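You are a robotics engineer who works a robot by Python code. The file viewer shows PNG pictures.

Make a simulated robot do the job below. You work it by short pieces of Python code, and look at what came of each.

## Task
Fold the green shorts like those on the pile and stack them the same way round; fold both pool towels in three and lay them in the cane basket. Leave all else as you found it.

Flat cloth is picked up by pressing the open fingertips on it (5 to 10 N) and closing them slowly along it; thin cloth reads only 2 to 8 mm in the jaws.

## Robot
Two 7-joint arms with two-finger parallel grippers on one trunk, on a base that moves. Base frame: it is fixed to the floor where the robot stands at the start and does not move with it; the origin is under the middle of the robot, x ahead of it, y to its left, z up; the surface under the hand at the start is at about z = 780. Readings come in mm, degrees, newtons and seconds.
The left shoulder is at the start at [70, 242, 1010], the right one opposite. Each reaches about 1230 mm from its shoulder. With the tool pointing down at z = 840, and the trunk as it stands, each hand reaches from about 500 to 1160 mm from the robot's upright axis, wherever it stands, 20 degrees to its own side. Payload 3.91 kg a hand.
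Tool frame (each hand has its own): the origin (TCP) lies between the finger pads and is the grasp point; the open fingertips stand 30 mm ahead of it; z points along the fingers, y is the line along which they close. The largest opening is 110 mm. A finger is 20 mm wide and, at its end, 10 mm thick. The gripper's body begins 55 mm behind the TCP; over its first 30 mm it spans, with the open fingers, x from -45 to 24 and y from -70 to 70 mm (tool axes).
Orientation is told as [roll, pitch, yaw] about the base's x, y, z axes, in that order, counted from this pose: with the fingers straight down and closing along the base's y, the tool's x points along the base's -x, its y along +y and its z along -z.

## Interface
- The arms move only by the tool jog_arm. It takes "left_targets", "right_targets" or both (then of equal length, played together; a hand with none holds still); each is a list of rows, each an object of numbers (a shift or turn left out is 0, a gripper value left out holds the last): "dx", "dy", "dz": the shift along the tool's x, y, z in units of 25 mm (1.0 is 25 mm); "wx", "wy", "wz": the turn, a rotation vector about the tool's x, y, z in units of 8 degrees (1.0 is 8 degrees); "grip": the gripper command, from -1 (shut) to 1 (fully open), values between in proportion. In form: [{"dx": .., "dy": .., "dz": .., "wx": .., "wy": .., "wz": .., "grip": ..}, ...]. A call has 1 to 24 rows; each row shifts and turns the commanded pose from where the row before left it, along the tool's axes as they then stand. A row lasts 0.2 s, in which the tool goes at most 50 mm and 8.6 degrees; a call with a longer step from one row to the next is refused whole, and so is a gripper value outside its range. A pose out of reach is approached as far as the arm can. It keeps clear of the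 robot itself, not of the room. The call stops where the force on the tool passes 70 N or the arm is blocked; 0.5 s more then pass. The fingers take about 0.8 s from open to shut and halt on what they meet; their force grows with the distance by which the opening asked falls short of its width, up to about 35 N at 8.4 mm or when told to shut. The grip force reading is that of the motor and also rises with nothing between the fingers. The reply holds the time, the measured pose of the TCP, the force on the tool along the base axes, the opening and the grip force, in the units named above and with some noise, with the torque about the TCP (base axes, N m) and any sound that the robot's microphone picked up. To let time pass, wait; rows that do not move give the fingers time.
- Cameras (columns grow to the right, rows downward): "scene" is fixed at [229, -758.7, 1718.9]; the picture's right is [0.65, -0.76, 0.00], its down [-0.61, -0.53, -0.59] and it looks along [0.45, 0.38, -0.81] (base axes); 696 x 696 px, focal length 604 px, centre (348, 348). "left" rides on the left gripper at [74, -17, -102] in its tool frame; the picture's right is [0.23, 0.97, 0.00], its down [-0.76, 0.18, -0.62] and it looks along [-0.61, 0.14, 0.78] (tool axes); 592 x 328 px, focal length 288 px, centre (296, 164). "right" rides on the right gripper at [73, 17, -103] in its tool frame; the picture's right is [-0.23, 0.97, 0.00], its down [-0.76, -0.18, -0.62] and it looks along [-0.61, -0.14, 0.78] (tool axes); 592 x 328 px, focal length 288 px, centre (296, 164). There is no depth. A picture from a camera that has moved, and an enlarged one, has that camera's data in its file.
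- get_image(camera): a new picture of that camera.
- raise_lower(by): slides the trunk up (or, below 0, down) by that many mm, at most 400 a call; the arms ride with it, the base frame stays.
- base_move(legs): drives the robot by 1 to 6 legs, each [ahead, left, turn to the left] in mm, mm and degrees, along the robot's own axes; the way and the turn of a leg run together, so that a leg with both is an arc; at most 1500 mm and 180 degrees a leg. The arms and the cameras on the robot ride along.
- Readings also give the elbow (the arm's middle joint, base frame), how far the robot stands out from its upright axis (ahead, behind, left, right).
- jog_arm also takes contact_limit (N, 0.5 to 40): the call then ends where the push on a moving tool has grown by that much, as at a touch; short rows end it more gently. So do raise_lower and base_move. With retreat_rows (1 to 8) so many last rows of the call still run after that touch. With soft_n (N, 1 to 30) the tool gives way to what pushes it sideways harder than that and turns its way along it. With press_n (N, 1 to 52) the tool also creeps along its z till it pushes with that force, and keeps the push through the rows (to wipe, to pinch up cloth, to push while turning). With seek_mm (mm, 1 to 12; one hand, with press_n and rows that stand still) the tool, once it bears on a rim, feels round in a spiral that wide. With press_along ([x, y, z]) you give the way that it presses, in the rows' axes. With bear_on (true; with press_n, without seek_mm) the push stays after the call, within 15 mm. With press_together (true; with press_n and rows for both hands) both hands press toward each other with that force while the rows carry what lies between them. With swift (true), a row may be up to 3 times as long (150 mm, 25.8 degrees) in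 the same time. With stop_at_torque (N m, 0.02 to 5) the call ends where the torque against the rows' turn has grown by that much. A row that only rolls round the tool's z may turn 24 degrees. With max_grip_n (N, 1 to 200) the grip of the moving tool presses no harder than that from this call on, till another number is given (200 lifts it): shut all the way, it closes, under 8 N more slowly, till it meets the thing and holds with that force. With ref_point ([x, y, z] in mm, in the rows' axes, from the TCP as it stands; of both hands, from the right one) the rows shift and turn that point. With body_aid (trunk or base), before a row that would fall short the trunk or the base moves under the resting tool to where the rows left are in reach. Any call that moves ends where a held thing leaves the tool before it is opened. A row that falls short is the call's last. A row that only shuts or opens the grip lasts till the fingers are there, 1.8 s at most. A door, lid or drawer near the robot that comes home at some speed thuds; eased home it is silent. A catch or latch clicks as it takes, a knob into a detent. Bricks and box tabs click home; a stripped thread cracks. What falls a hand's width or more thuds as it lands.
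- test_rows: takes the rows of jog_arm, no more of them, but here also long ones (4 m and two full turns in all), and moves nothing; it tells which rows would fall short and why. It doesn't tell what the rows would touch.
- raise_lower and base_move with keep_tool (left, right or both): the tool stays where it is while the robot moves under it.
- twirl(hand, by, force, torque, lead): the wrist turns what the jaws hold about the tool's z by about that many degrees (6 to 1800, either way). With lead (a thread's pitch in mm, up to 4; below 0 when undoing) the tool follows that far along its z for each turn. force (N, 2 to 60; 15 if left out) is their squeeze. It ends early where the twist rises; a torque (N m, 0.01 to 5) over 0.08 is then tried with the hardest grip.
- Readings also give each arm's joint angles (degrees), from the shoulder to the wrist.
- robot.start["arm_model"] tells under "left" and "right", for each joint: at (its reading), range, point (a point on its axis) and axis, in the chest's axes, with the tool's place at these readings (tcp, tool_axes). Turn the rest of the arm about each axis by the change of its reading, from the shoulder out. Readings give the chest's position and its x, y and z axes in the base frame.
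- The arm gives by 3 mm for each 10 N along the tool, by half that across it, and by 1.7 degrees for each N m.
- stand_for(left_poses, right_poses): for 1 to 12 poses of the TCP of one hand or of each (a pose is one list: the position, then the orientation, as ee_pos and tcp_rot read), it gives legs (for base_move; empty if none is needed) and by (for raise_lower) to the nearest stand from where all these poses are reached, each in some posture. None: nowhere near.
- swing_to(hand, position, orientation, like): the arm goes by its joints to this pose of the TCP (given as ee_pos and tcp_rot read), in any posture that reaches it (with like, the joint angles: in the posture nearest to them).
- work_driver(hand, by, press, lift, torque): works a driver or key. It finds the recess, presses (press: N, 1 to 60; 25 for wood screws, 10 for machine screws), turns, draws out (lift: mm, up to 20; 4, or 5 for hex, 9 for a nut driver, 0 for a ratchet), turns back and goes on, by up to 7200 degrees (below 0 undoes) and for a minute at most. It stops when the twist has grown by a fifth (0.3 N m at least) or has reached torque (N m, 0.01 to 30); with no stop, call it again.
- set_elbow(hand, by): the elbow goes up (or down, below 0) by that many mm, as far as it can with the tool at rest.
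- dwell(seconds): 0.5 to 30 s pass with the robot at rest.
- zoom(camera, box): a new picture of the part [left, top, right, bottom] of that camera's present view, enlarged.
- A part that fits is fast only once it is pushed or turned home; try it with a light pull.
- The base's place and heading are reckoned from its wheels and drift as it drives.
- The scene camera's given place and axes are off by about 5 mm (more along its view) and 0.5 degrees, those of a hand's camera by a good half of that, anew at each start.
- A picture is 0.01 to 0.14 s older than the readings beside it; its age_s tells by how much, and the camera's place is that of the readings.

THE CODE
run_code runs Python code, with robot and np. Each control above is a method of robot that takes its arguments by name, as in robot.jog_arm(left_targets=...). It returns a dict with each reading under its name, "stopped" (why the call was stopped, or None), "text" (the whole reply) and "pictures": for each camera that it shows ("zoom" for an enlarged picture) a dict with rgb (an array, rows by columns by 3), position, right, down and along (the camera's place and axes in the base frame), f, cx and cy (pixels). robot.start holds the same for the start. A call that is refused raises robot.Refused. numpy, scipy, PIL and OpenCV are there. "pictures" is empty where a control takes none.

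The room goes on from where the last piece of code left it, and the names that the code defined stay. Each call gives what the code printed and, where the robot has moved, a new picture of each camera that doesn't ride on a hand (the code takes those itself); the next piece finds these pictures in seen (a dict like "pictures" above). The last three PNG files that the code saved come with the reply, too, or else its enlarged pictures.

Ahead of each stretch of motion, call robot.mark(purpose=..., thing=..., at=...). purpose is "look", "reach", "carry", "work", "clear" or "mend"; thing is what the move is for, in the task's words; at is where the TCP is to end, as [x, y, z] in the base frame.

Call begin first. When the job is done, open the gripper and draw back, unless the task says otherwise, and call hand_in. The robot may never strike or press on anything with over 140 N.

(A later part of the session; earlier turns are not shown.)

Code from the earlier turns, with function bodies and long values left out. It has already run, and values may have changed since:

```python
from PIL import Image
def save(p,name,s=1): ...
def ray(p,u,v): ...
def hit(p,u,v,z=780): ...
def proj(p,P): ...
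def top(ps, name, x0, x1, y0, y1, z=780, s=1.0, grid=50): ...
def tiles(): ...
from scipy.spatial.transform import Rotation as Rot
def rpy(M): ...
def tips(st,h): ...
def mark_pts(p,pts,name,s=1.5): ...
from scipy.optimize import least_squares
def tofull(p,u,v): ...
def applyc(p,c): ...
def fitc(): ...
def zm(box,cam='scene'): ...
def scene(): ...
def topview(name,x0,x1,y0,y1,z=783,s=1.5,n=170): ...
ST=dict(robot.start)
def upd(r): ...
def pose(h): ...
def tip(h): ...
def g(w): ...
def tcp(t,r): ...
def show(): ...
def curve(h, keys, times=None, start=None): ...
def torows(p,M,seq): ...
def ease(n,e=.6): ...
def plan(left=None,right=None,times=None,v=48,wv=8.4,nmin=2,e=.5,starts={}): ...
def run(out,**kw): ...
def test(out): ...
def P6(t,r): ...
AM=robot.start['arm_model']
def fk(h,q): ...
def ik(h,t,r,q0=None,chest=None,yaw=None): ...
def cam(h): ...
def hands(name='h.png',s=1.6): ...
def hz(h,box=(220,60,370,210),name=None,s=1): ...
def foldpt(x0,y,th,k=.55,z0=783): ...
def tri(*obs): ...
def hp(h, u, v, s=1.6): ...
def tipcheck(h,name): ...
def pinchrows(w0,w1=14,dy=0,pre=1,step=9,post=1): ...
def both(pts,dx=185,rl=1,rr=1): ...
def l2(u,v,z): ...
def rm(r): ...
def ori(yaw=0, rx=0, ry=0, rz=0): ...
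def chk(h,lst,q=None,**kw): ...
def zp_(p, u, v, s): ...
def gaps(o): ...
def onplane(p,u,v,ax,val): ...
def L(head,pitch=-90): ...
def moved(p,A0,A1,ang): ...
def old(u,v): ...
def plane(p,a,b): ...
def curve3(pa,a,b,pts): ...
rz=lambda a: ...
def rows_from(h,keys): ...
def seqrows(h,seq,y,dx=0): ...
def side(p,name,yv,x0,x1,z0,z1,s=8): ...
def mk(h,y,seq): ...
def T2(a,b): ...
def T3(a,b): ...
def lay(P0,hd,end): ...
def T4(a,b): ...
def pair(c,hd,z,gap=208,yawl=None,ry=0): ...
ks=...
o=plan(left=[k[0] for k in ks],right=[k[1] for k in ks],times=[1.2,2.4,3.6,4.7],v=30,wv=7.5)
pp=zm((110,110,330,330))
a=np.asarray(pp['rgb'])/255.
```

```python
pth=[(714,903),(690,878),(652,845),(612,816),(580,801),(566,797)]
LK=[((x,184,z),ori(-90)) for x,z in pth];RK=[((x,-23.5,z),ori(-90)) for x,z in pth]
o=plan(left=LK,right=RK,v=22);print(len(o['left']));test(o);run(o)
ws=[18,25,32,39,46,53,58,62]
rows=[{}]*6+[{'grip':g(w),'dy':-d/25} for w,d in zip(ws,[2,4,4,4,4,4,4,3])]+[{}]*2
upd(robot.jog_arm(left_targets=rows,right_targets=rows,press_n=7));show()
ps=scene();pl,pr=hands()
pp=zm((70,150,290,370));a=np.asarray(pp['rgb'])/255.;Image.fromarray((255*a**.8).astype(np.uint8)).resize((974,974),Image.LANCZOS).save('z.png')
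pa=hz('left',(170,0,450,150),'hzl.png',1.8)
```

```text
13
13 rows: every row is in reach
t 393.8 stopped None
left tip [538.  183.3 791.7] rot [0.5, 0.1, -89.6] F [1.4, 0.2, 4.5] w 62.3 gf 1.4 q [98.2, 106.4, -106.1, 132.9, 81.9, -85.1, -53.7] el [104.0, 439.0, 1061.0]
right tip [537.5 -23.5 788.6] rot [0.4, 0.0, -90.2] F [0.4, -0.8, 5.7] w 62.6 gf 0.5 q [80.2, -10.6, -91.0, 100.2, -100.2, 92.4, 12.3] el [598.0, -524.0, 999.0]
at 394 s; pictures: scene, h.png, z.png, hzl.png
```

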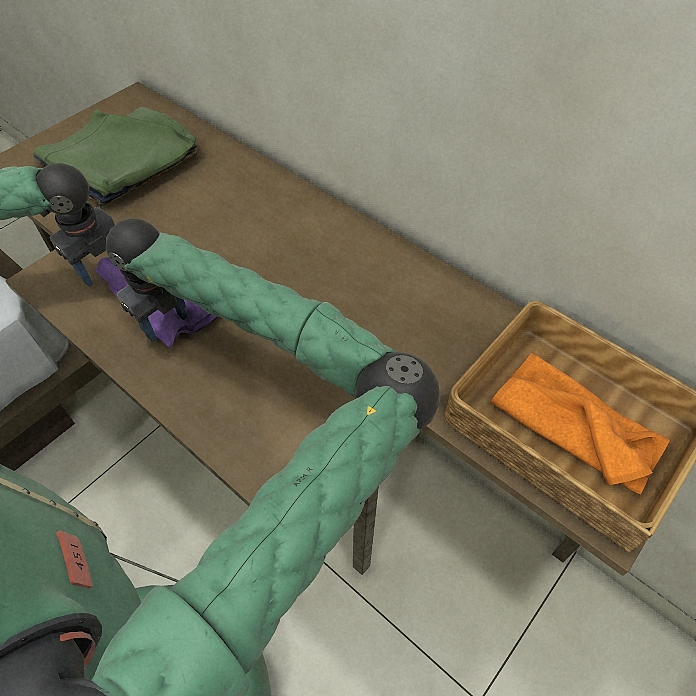

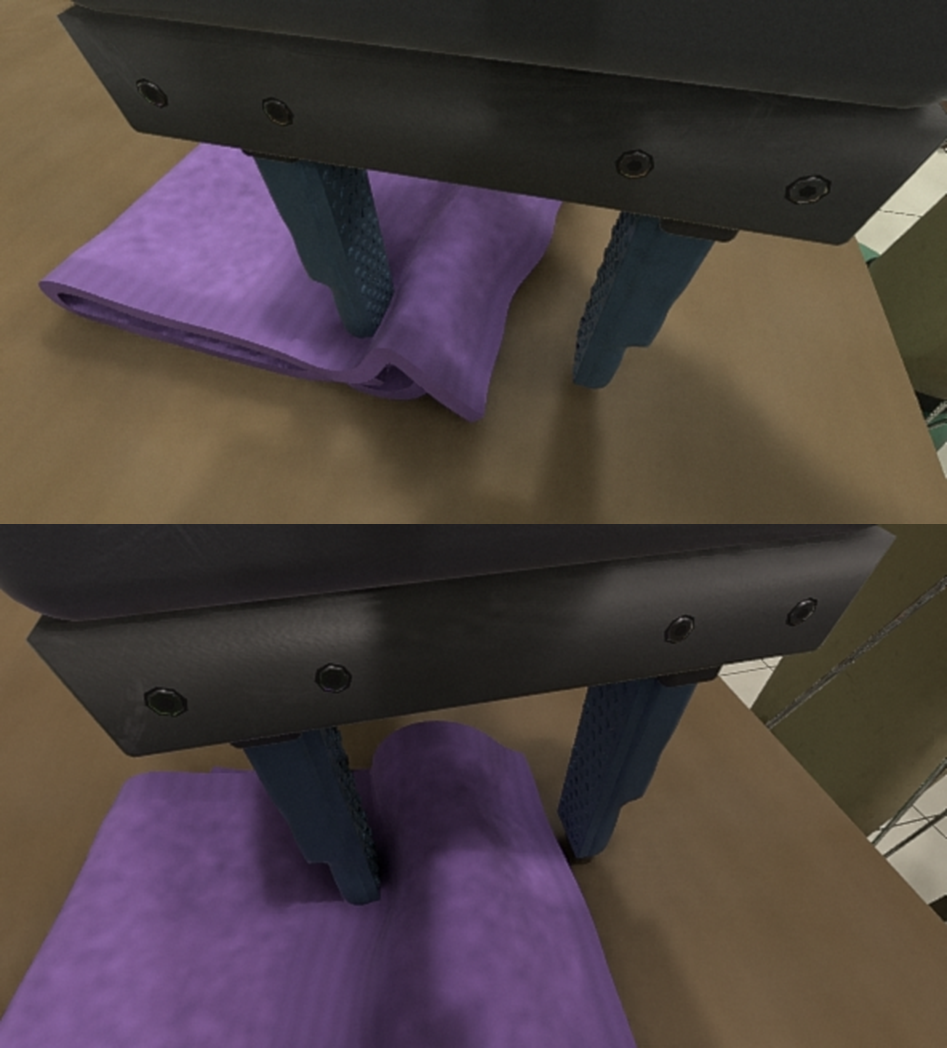

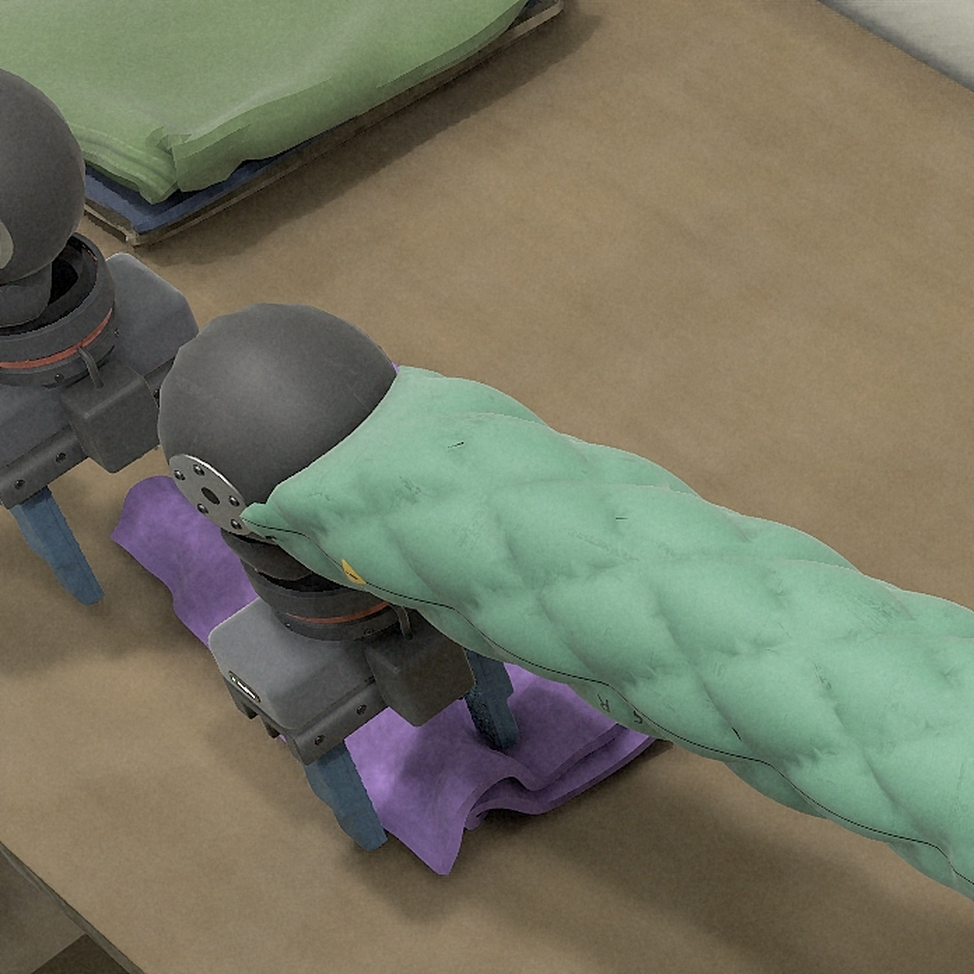

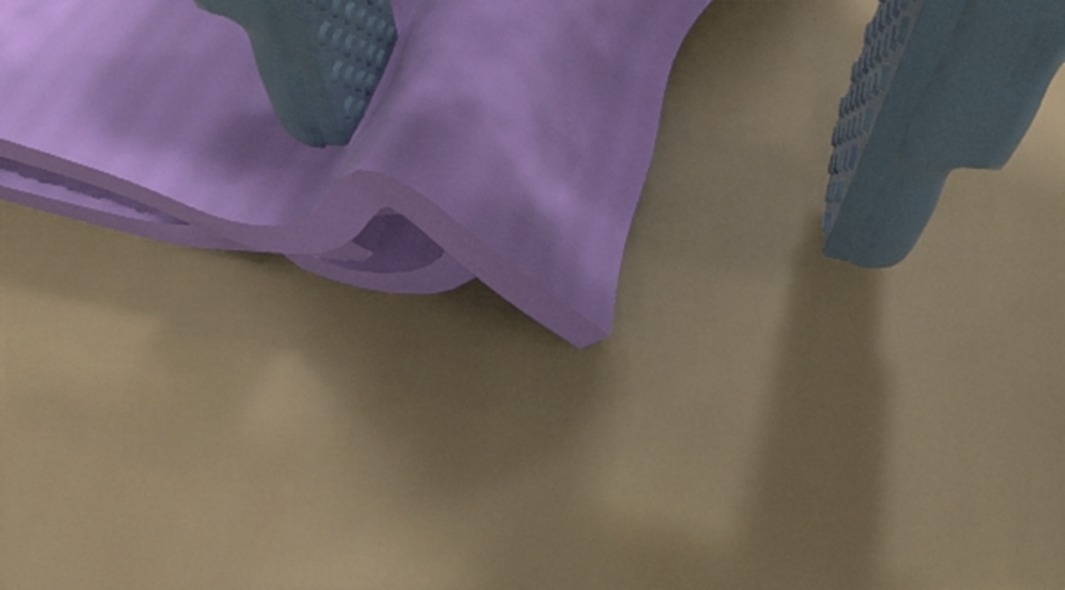

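```python
print('L far',hit(pl,*hp('left',39,285),793).round(),'far2',hit(pl,*hp('left',202,145),797).round(),'crease',hit(pl,*hp('left',425,392),790).round(),'hem',hit(pl,*hp('left',485,415),788).round(),hit(pl,*hp('left',510,300),788).round(),hit(pl,*hp('left',558,210),788).round())
print('R far',hit(pr,*hp('right',125,775),797).round(),hit(pr,*hp('right',2,1000),797).round(),'hem',hit(pr,*hp('right',528,757),790).round(),hit(pr,*hp('right',600,950),790).round(),hit(pr,*hp('right',635,1040),790).round(), 'inner',hit(pr,*hp('right',215,768),792).round())
pa=hz('left',(300,60,590,190),'hzl.png',1.8)
pq=zm((150,295,230,355));a=np.asarray(pq['rgb'])/255.;Image.fromarray((255*a**.7).astype(np.uint8)).resize((974,974),Image.LANCZOS).save('z.png')
```

```text
L far [693. 200. 793.] far2 [679. 120. 797.] crease [549. 205. 790.] hem [529. 207. 788.] [530. 165. 788.] [519. 116. 788.]
R far [651. -81. 797.] [665.  -7. 797.] hem [507. -61. 790.] [510.  15. 790.] [510.  38. 790.] inner [623. -82. 792.]
at 394 s; pictures: hzl.png, z.png
```

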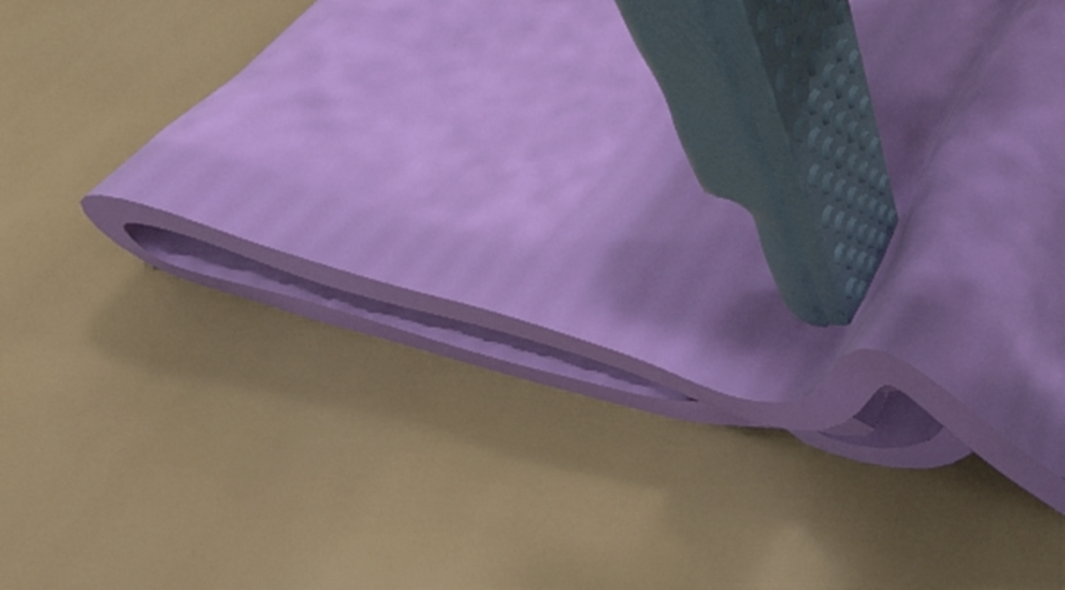

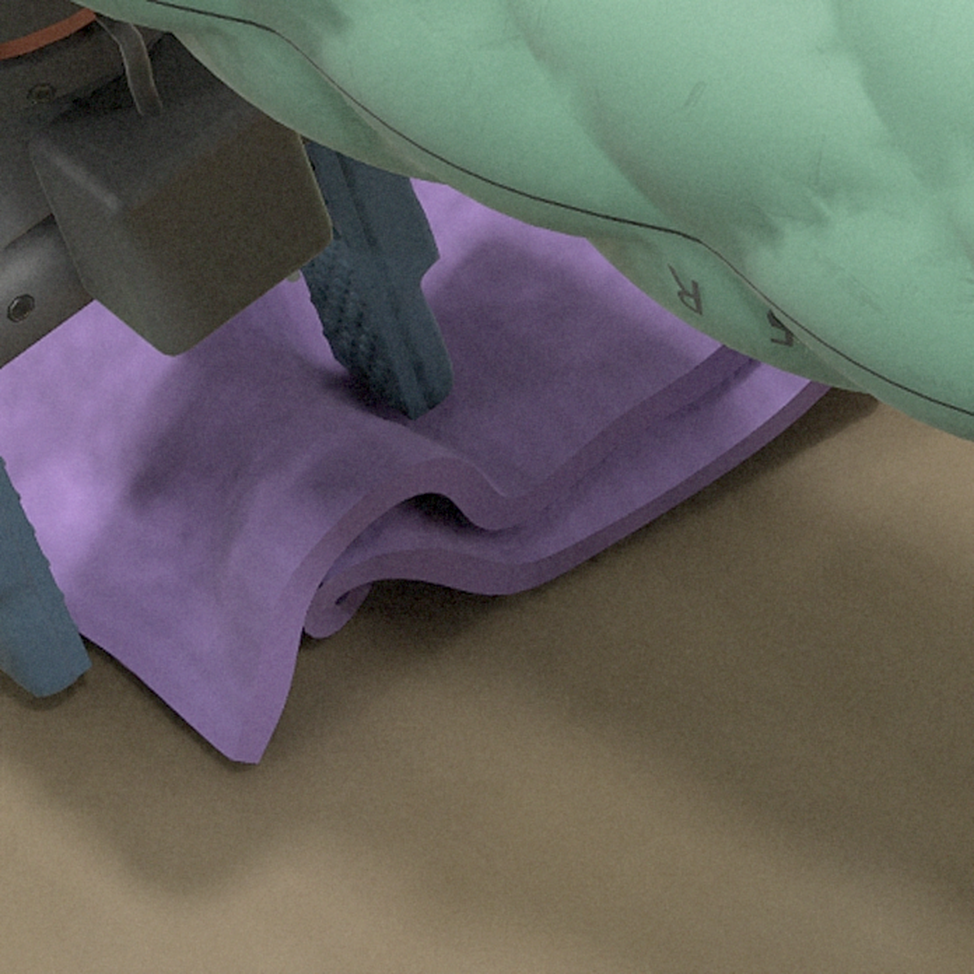

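```python
robot.mark(purpose='clear',thing='purple pool towel',at=[538,183,970])
upd(robot.raise_lower(by=150));show()
robot.mark(purpose='look',thing='the floor behind the robot, before backing up',at=[600,110,1100])
o=plan(left=[((600,110,1070),ori(-165,0,6),52)],right=[((680,-330,1010),ori(-90),52)],v=40,wv=8.4);print(len(o['left']));test(o)
run(o);show()
ps=scene();pl,pr=hands()
pp=zm((60,190,280,410));a=np.asarray(pp['rgb'])/255.;Image.fromarray((255*a**.8).astype(np.uint8)).resize((974,974),Image.LANCZOS).save('z.png')
top([ps,pl],'t.png',-900,500,-900,700,z=0,s=.62,grid=100)
```

```text
t 396.2 stopped None
left tip [538.5 184.  938.3] rot [0.1, 0.1, -89.6] F [-0.3, 0.1, -0.5] w 61.9 gf 0.1 q [98.0, 106.2, -106.2, 132.9, 81.9, -85.1, -53.6] el [106.0, 439.0, 1212.0]
right tip [538.1 -23.2 935.9] rot [0.1, 0.0, -90.2] F [0.1, 0.1, -0.3] w 62.6 gf 0.1 q [80.0, -10.5, -91.1, 100.4, -100.1, 92.3, 12.3] el [598.0, -525.0, 1146.0]
12
12 rows: every row is in reach
t 399.0 stopped None
left tip [ 599.   109.5 1070.6] rot [-1.6, -5.9, -165.2] F [-0.1, 0.5, -1.0] w 51.8 gf 0.1 q [99.5, 92.3, -91.9, 128.6, 98.4, -100.2, -119.6] el [236.0, 432.0, 1239.0]
right tip [ 680.4 -329.8 1010.7] rot [0.0, 0.0, -90.2] F [0.3, 0.2, 0.1] w 52.6 gf 0.0 q [85.3, 21.2, -85.0, 110.8, -93.4, 94.4, -9.2] el [553.0, -818.0, 1199.0]
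at 399 s; pictures: scene, h.png, z.png, t.png
```

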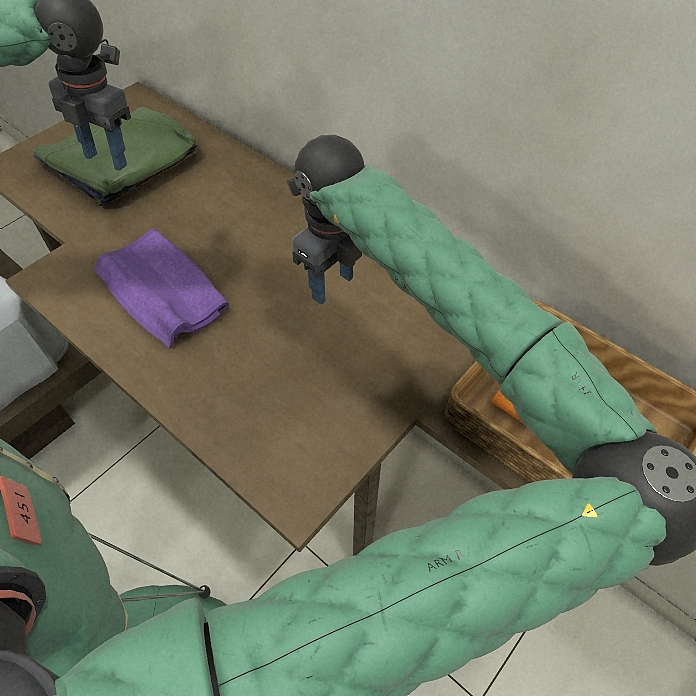

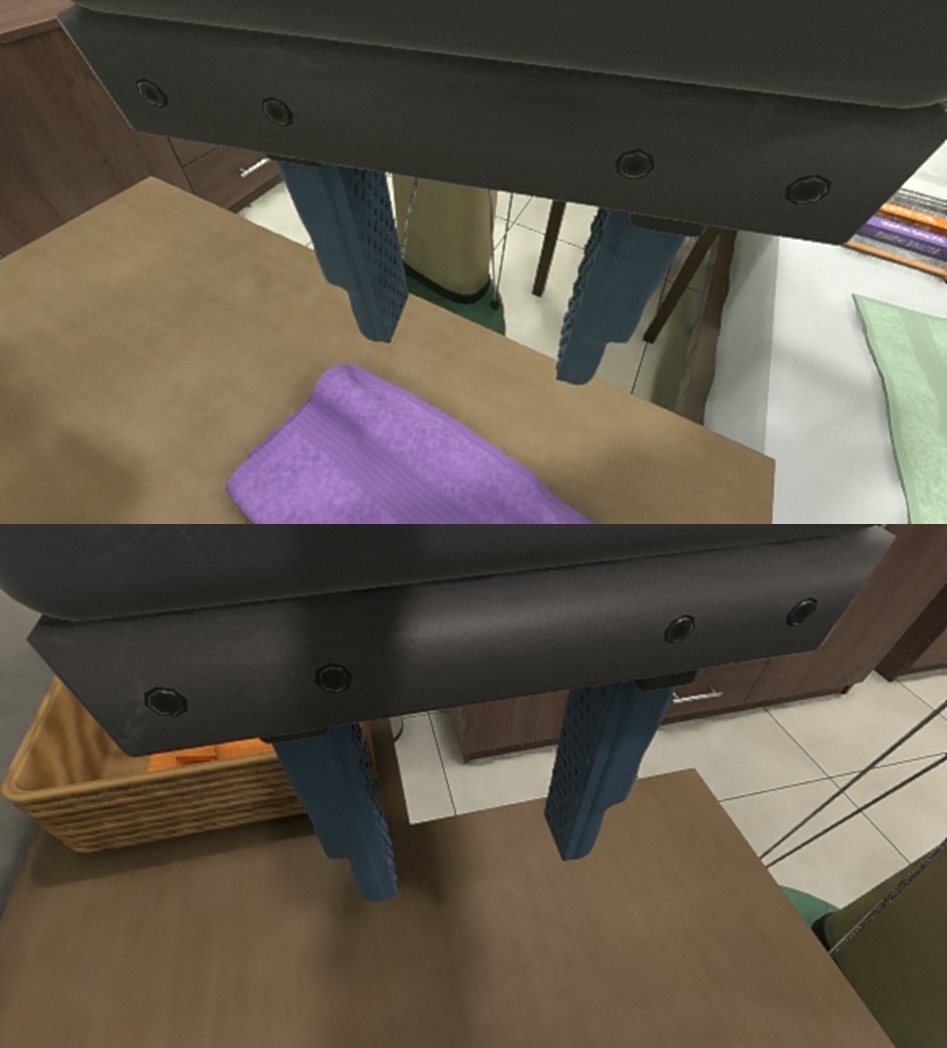

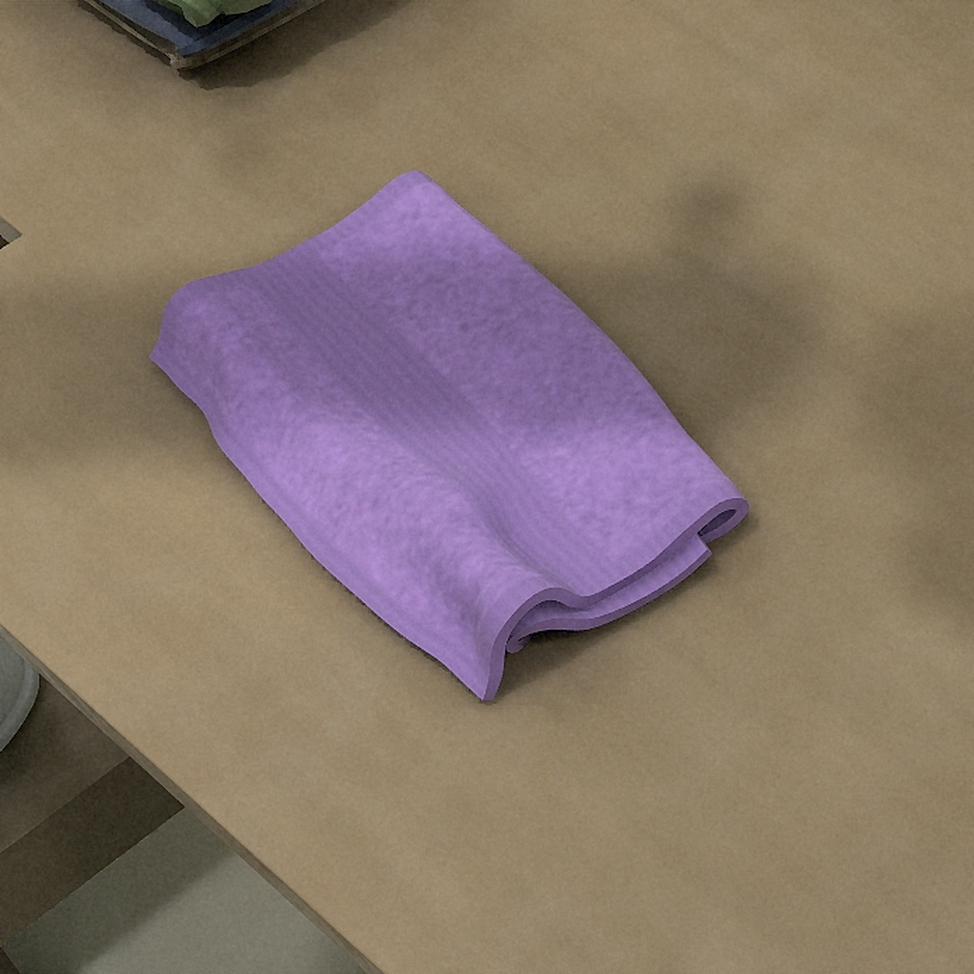

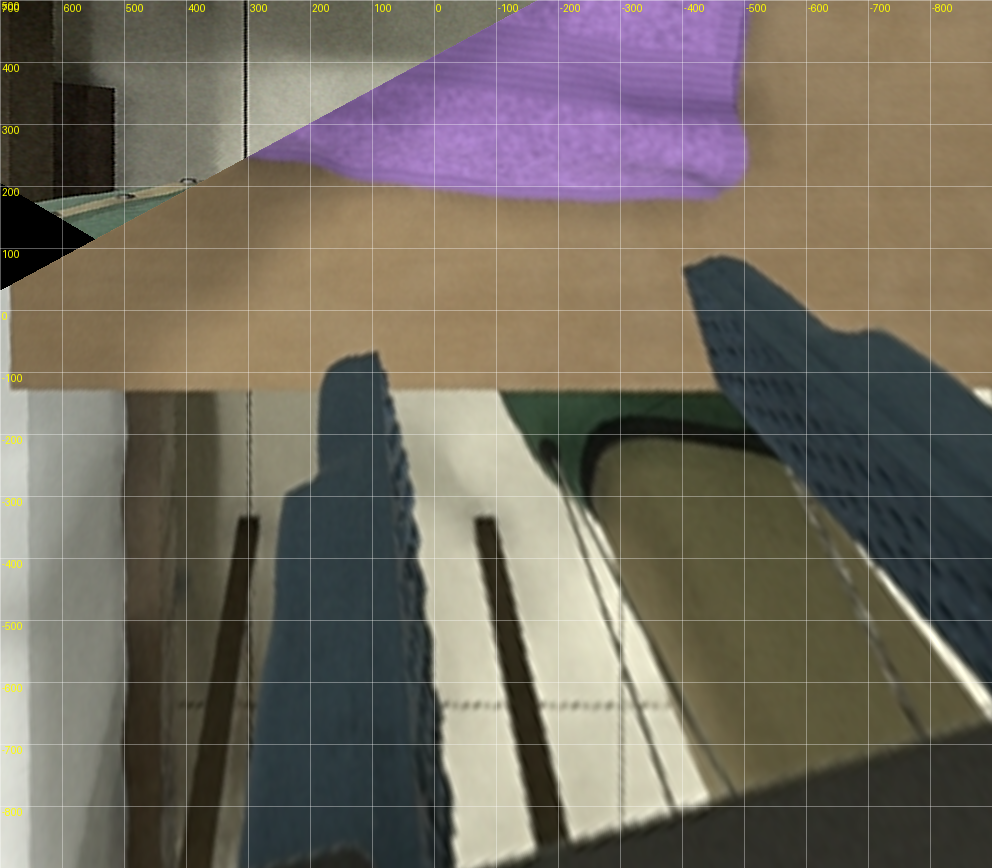

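```python
pa=hz('left',(120,90,360,230),'hzl.png',1.8)
top([pl,pr],'t.png',-1000,500,-1400,200,z=0,s=.62,grid=100)
top([pr,pl],'t2.png',-1000,500,-1400,200,z=0,s=.62,grid=100)
print(ST['stands out'])
```

```text
[700.0, 270.0, 870.0, 470.0]
at 399 s; pictures: hzl.png, t.png, t2.png
```

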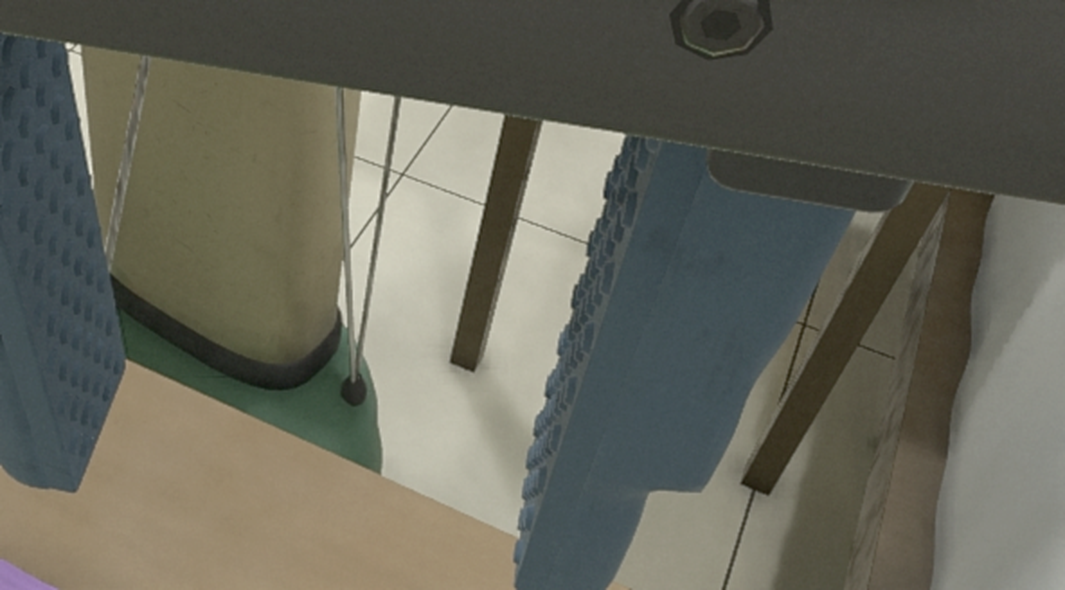

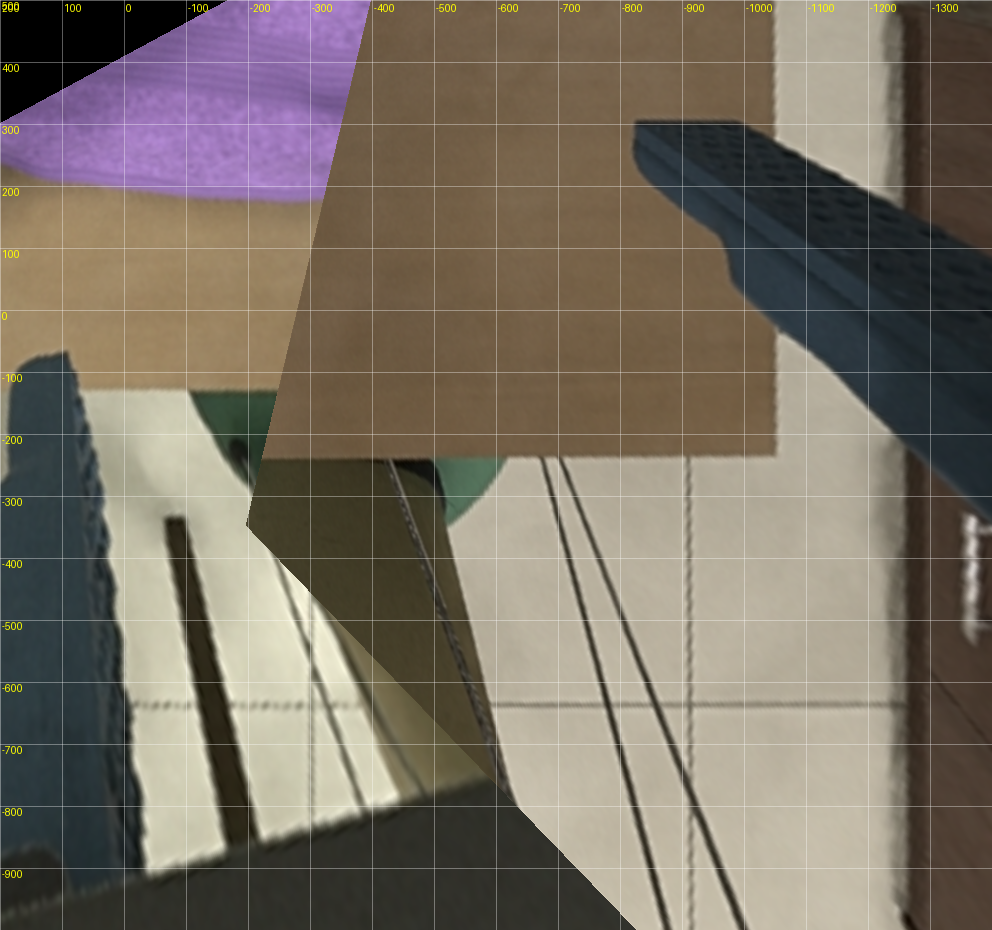

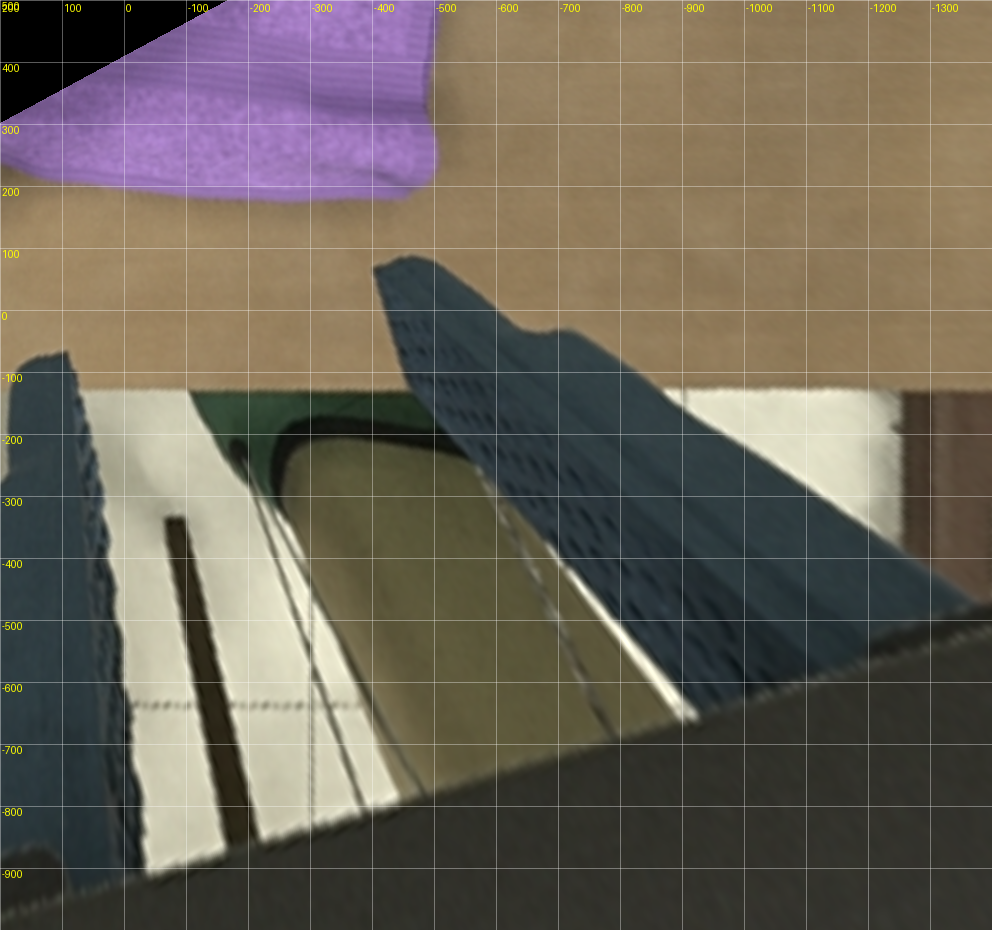

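```python
def evalstand(b,hd,cz,verbose=False):
    c=(b[0]+15,b[1]+9,cz);out=[]
    sets={'left':[((400,-170,1210),ori(-90)),((860,-170,920),ori(-90)),((540,-170,810),ori(-90,0,-40)),((380,-170,790),ori(-90,0,-62)),((350,-170,800),ori(-90,0,-62)),((430,-170,790),ori(-90)),((380,190,790),ori(-90,0,-62)),((450,190,790),ori(-90))],
          'right':[((400,-410,1210),ori(-90)),((860,-410,920),ori(-90)),((540,-410,810),ori(-90,0,-40)),((380,-410,790),ori(-90,0,-62)),((350,-410,800),ori(-90,0,-62)),((430,-410,790),ori(-90)),((380,-60,790),ori(-90,0,-62)),((450,-40,790),ori(-90))]}
    for h,l in sets.items():
        q=None
        for t,r in l:
            q,e,pts=ik(h,t,r,q,chest=c,yaw=hd);rg=np.array(AM[h]['range']);m=np.minimum(q-rg[:,0],rg[:,1]-q)
            out.append((round(e),int(m.min()),int(m.argmin())+1))
            if verbose: print(h,t,round(e),q.round(),pts[3].round(),pts[-2].round())
    return out
for b,hd,cz in[((-150,-470),15,1240),((-150,-470),15,1320),((-200,-480),15,1280),((-220,-480),20,1280),((-260,-500),20,1240)]:
    print(b,hd,cz,evalstand(b,hd,cz))
```

```text
(-150, -470) 15 1240 [(0, 21, 6), (0, 28, 2), (0, 25, 4), (0, 10, 4), (0, 6, 4), (0, 24, 6), (0, 28, 4), (0, 30, 6), (0, 12, 6), (0, 30, 6), (0, 7, 5), (0, 0, 5), (0, 0, 6), (0, 21, 4), (0, 8, 2), (0, 25, 2)]
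(-150, -470) 15 1320 [(0, 19, 4), (0, 26, 2), (0, 31, 4), (0, 17, 4), (0, 14, 4), (0, 26, 6), (0, 35, 4), (0, 22, 6), (0, 13, 4), (0, 34, 6), (0, 0, 5), (0, 0, 5), (0, 0, 5), (0, 26, 3), (0, 8, 2), (0, 24, 2)]
(-200, -480) 15 1280 [(0, 22, 6), (14, 6, 4), (0, 34, 4), (0, 18, 4), (0, 14, 4), (0, 20, 6), (0, 36, 4), (0, 20, 6), (0, 13, 6), (0, 32, 6), (0, 5, 5), (0, 0, 5), (0, 0, 5), (0, 29, 4), (0, 11, 2), (0, 24, 2)]
(-220, -480) 20 1280 [(0, 22, 6), (49, 6, 4), (0, 40, 4), (0, 22, 4), (0, 18, 4), (0, 17, 6), (0, 40, 4), (0, 23, 6), (0, 13, 6), (0, 32, 6), (0, 5, 5), (0, 0, 5), (0, 0, 5), (0, 29, 4), (0, 13, 5), (0, 30, 2)]
(-260, -500) 20 1240 [(0, 20, 6), (80, 6, 4), (0, 43, 4), (0, 23, 4), (0, 19, 4), (0, 16, 6), (0, 42, 4), (0, 23, 6), (0, 10, 6), (0, 30, 6), (0, 10, 5), (0, 0, 5), (0, 0, 5), (0, 32, 4), (0, 13, 5), (0, 28, 2)]
at 399 s; pictures: none, as the robot has not moved
```

```python
evalstand((-150,-470),15,1240,True)
print(robot.stand_for(left_poses=[[*tcp((380,-170,790),ori(-90,0,-62)),*rpy(ori(-90,0,-62))],[860,-170,950,0,0,-90]],right_poses=[[*tcp((380,-410,790),ori(-90,0,-62)),*rpy(ori(-90,0,-62))],[860,-410,950,0,0,-90]])['text'])
```

```text
left (400, -170, 1210) 0 [111.  47. -92. 122. 110. -94. -30.] [ 120.  243. 1386.] [ 400. -170. 1430.]
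left (860, -170, 920) 0 [  87.    6. -102.   39.   98.  -81.  -72.] [ 379.  -52. 1214.] [ 860. -170. 1140.]
left (540, -170, 810) 0 [ 63.  46. -90. 118.  27. -64. -20.] [ 114.  233. 1061.] [ 399. -170.  979.]
left (380, -170, 790) 0 [ 45.  57. -93. 134. -20. -65.  -1.] [ -27.  267. 1012.] [ 186. -170.  893.]
left (350, -170, 800) 0 [ 44.  59. -94. 137. -22. -66.  -1.] [ -45.  274. 1018.] [ 156. -170.  903.]
left (430, -170, 790) 0 [ 57.  44. -78. 116.  64. -90. -35.] [ 113.  217. 1024.] [ 430. -170. 1010.]
left (380, 190, 790) 0 [ 27.  83. -66. 115. -26. -20.  13.] [-218.  319. 1160.] [186. 190. 893.]
left (450, 190, 790) 0 [ 49.  61. -60.  96.  71. -85. -74.] [ -37.  292. 1068.] [ 450.  190. 1010.]
right (400, -410, 1210) 0 [ 98.  41. -75. 127. -72. 102.  14.] [ 481. -890. 1315.] [ 400. -410. 1430.]
right (860, -410, 920) 0 [ 84.  29. -91.  65. -93.  84. -39.] [ 519. -773. 1190.] [ 860. -410. 1140.]
right (540, -410, 810) 0 [  66.   42.  -96.  124. -157.   90.   13.] [ 449. -900. 1064.] [ 399. -410.  978.]
right (380, -410, 790) 0 [  85.   15. -140.  133. -164.  114.   60.] [ 524. -655. 1169.] [ 186. -410.  893.]
right (350, -410, 800) 0 [  89.    7. -144.  135. -156.  115.   70.] [ 519. -581. 1202.] [ 156. -410.  903.]
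right (430, -410, 790) 0 [  89.   38. -118.  122. -107.   67.   13.] [ 498. -860. 1218.] [ 430. -410. 1010.]
right (380, -60, 790) 0 [  84.  -14. -125.   98. -144.  105.   50.] [ 441. -392. 1167.] [186. -60. 893.]
right (450, -40, 790) 0 [  73.    3.  -95.   84. -106.   83.    8.] [ 484. -534. 1080.] [ 450.  -40. 1010.]
legs: []
by: 100.0
at 399 s; pictures: scene
```

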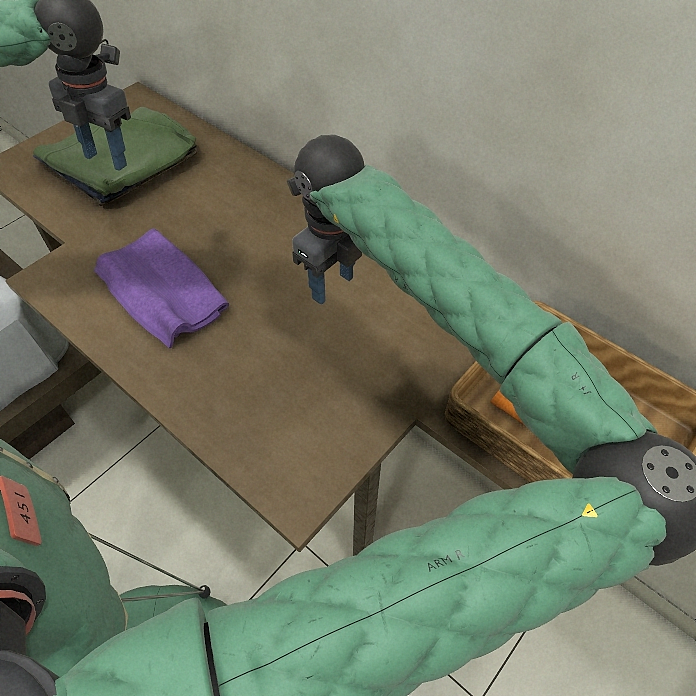

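```python
def ikm(h,t,r,q0,c,hd):
    C=Rot.from_euler('z',hd,degrees=True).as_matrix();p=C.T@(tcp(t,r)-np.array(c,float));M=C.T@rm(r);rg=np.array(AM[h]['range']);q0=np.clip(q0,rg[:,0]+.1,rg[:,1]-.1)
    def res(q):
        a,b,_=fk(h,q);m=np.minimum(q-rg[:,0],rg[:,1]-q)
        return np.r_[a-p,300*Rot.from_matrix(b@M.T).as_rotvec(),.01*(q-q0),.15*np.maximum(0,20-m)]
    s=least_squares(res,q0,bounds=(rg[:,0],rg[:,1]));m=np.minimum(s.x-rg[:,0],rg[:,1]-s.x)
    return s.x,np.linalg.norm(s.fun[:6]),m.min(),m.argmin()+1,(fk(h,s.x)[2]@C.T+np.array(c))[3]
qL=np.array([63,46,-90,118,27,-64,-20.]);qR=np.array([80,35,-105,124,-150,90,25.])
def ev(b,hd,cz,yl,yr,lean=-58):
    c=(b[0]+15,b[1]+9,cz);out=[]
    for h,y,q in(('left',yl,qL),('right',yr,qR)):
        for t,r in[((385,y,790),ori(-90,0,lean)),((350,y,800),ori(-90,0,lean)),((850,y,920),ori(-90,0,-15)),((400,y,1210),ori(-90,0,-15))]:
            q_,e,m,j,el=ikm(h,t,r,q,c,hd);out.append((int(e),int(m),int(j)))
    return out
for b in[(-200,-460),(-270,-480),(-330,-480)]:
  for hd in(-10,0,10):
    for cz in(1140,1280): print(b,hd,cz,ev(b,hd,cz,-140,-380))
```

```text
(-200, -460) -10 1140 [(18, 0, 4), (49, 0, 4), (0, 30, 6), (0, 15, 4), (0, 13, 5), (0, 14, 5), (0, 11, 2), (0, 19, 6)]
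(-200, -460) -10 1280 [(0, 9, 4), (0, 6, 4), (0, 40, 6), (0, 7, 4), (0, 2, 5), (0, 3, 5), (0, 9, 2), (0, 19, 6)]
(-200, -460) 0 1140 [(0, 1, 4), (22, 0, 4), (0, 29, 6), (0, 19, 4), (0, 13, 5), (0, 10, 4), (0, 28, 2), (0, 19, 6)]
(-200, -460) 0 1280 [(0, 12, 4), (0, 9, 4), (0, 39, 6), (0, 12, 4), (0, 4, 5), (0, 5, 3), (0, 27, 2), (0, 19, 6)]
(-200, -460) 10 1140 [(0, 5, 4), (0, 1, 4), (0, 30, 6), (0, 19, 6), (0, 9, 4), (0, 6, 4), (0, 30, 6), (0, 19, 6)]
(-200, -460) 10 1280 [(0, 16, 4), (0, 12, 4), (0, 39, 6), (0, 17, 4), (0, 4, 5), (0, 3, 3), (0, 38, 6), (0, 17, 4)]
(-270, -480) -10 1140 [(0, 4, 4), (0, 0, 4), (0, 31, 6), (0, 18, 6), (0, 13, 5), (0, 14, 5), (36, 0, 2), (0, 19, 6)]
(-270, -480) -10 1280 [(0, 15, 4), (0, 12, 4), (0, 40, 6), (0, 16, 4), (0, 3, 5), (0, 4, 5), (45, 0, 2), (0, 19, 6)]
(-270, -480) 0 1140 [(0, 8, 4), (0, 4, 4), (0, 32, 6), (0, 19, 6), (0, 13, 5), (0, 14, 5), (0, 11, 2), (0, 19, 6)]
(-270, -480) 0 1280 [(0, 19, 4), (0, 15, 4), (0, 38, 4), (0, 19, 6), (0, 4, 5), (0, 5, 5), (8, 6, 4), (0, 19, 6)]
(-270, -480) 10 1140 [(0, 13, 4), (0, 8, 4), (0, 21, 4), (0, 19, 6), (0, 11, 5), (0, 13, 4), (0, 32, 6), (0, 19, 6)]
(-270, -480) 10 1280 [(0, 23, 4), (0, 19, 4), (1, 9, 4), (0, 19, 6), (0, 3, 5), (0, 4, 5), (0, 32, 2), (0, 19, 6)]
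(-330, -480) -10 1140 [(0, 11, 4), (0, 6, 4), (0, 33, 6), (0, 18, 6), (0, 13, 5), (0, 14, 5), (85, 0, 2), (0, 19, 6)]
(-330, -480) -10 1280 [(0, 21, 4), (0, 17, 4), (0, 29, 4), (0, 19, 6), (0, 4, 5), (0, 4, 5), (94, 0, 2), (0, 19, 6)]
(-330, -480) 0 1140 [(0, 15, 4), (0, 10, 4), (6, 6, 4), (0, 19, 6), (0, 12, 5), (0, 13, 5), (47, 6, 4), (0, 19, 6)]
(-330, -480) 0 1280 [(0, 25, 4), (0, 20, 4), (15, 6, 4), (0, 19, 6), (0, 4, 5), (0, 4, 5), (57, 6, 4), (0, 19, 6)]
(-330, -480) 10 1140 [(0, 19, 4), (0, 15, 4), (42, 6, 4), (0, 19, 6), (0, 10, 5), (0, 11, 5), (10, 6, 4), (0, 19, 6)]
(-330, -480) 10 1280 [(0, 29, 4), (0, 24, 4), (52, 6, 4), (0, 19, 6), (0, 2, 5), (0, 3, 5), (19, 6, 4), (0, 19, 6)]
at 399 s; pictures: none, as the robot has not moved
```

```python
LK=[((720,-150,1050),ori(-135),48),((850,-480,960),ori(-98),44),((900,-596,880),ori(-90),44),((903,-601,835),ori(-90),44)]
RK=[((770,-520,1010),ori(-90),48),((865,-760,955),ori(-90),44),((896,-845,880),ori(-90),44),((898,-849,835),ori(-90),44)]
o=plan(left=LK,right=RK,v=48);print(len(o['left']));test(o);gaps(o)
robot.mark(purpose='mend',thing='orange pool towel: take it by its far fold to refold it',at=[898,-849,825])
run(o);show()
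ps=scene();pl,pr=hands()
pz=zm((430,280,696,570));save(pz,'z.png',1.4)
```

```text
24
24 rows: every row is in reach
[446. 440. 434. 427. 419. 410. 400. 390. 380. 370. 359. 349. 339. 328.
 318. 307. 297. 289. 278. 266. 256. 250. 249. 248.]
t 404.9 stopped None
left tip [ 905.6 -599.9  833.9] rot [-0.1, 0.1, -89.9] F [0.0, 0.5, -0.7] w 43.9 gf 0.0 q [84.5, 6.2, -101.6, 64.8, 89.7, -76.3, -22.1] el [675.0, -160.0, 1181.0]
right tip [ 899.7 -847.5  834.2] rot [-0.3, 0.1, -89.6] F [0.2, 0.1, -0.1] w 44.6 gf 0.0 q [76.5, 43.8, -86.5, 73.2, -97.9, 81.3, -69.3] el [415.0, -985.0, 1145.0]
at 405 s; pictures: scene, h.png, z.png
```

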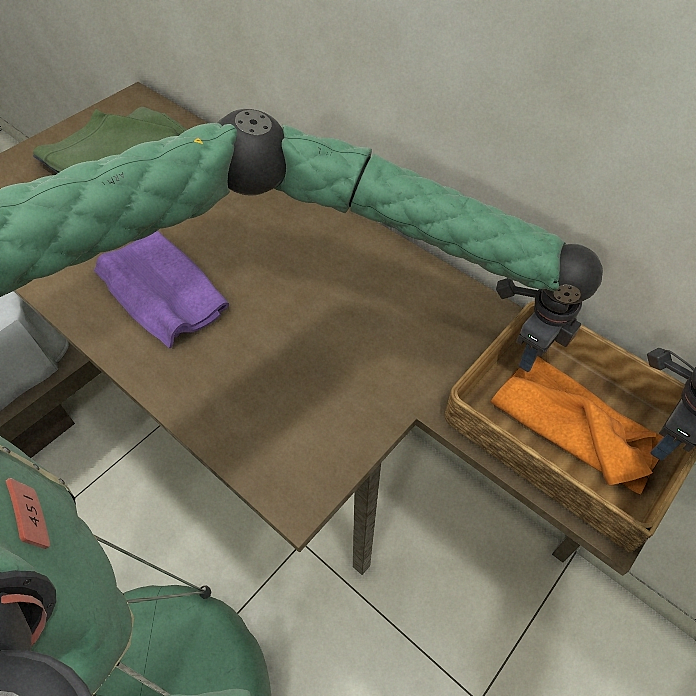

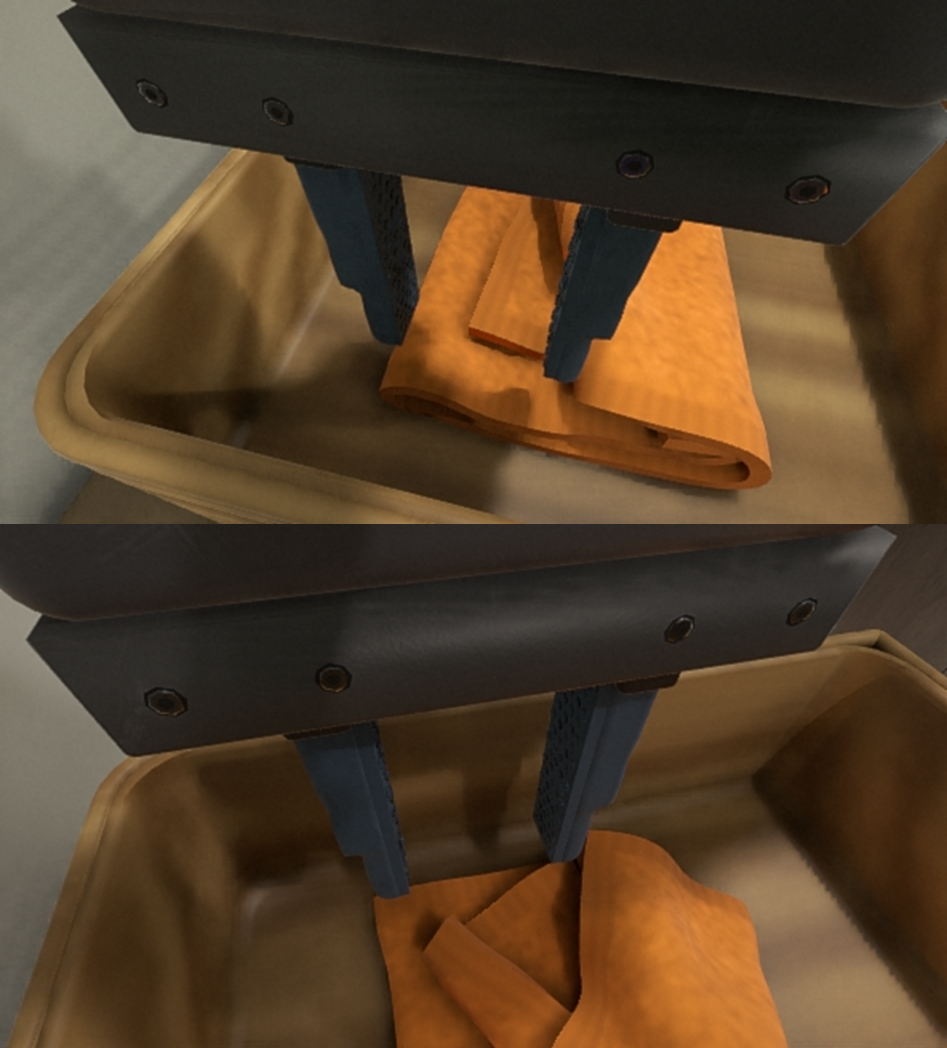

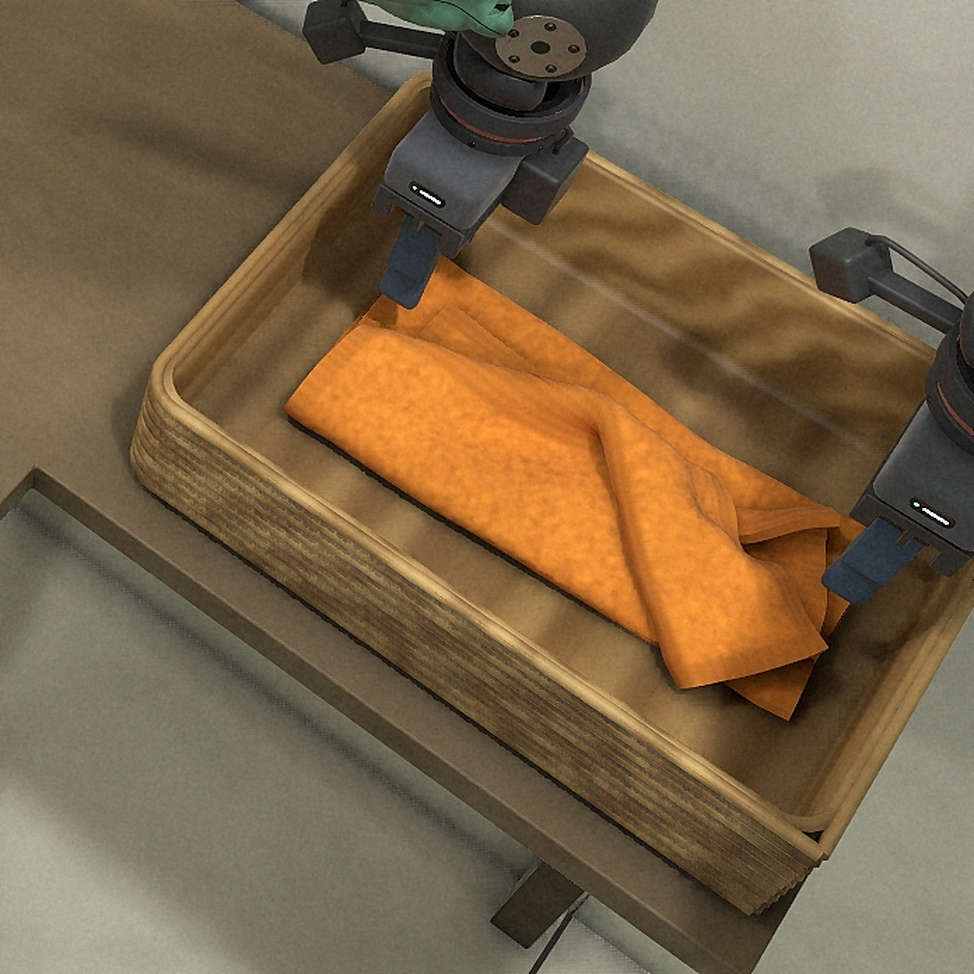

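```python
for nm,h,p,pts in(('L','left',pl,[(381,392,797),(470,330,803),(575,400,803),(500,418,797),(543,357,803)]),('R','right',pr,[(374,900,798),(385,1000,798),(470,876,798),(553,862,802),(468,922,803),(447,915,808),(587,832,815)])):
    print(nm,[hit(p,*hp(h,u,v),z).round().tolist() for u,v,z in pts])
```

```text
L [[940.0, -588.0, 797.0], [912.0, -619.0, 803.0], [868.0, -599.0, 803.0], [893.0, -588.0, 797.0], [882.0, -614.0, 803.0]]
R [[937.0, -858.0, 798.0], [937.0, -820.0, 798.0], [899.0, -860.0, 798.0], [865.0, -857.0, 802.0], [904.0, -839.0, 803.0], [911.0, -841.0, 808.0], [852.0, -860.0, 815.0]]
at 405 s; pictures: none, as the robot has not moved
```

```python
o=plan(left=[((904.5,-599,806),ori(-90),46)],right=[((902.5,-852,806),ori(-90),46)],v=14);run(o)
rows=[{}]*7+pinchrows(46,18,dy=-17,step=6,post=1)
upd(robot.jog_arm(left_targets=rows,right_targets=rows,press_n=7));show()
ps=scene();pl,pr=hands()
```

```text
t 409.8 stopped None
left tip [ 888.2 -599.3  791.9] rot [0.0, 0.1, -90.0] F [0.8, -0.1, 7.2] w 9.7 gf 34.6 q [82.3, 6.2, -102.9, 65.6, 88.1, -74.0, -20.8] el [672.0, -160.0, 1158.0]
right tip [ 886.7 -851.2  794. ] rot [0.6, 0.1, -89.9] F [0.9, 0.3, 7.1] w 7.9 gf 29.7 q [73.9, 44.6, -86.9, 73.8, -99.4, 77.9, -68.8] el [405.0, -990.0, 1127.0]
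at 410 s; pictures: scene, h.png
```

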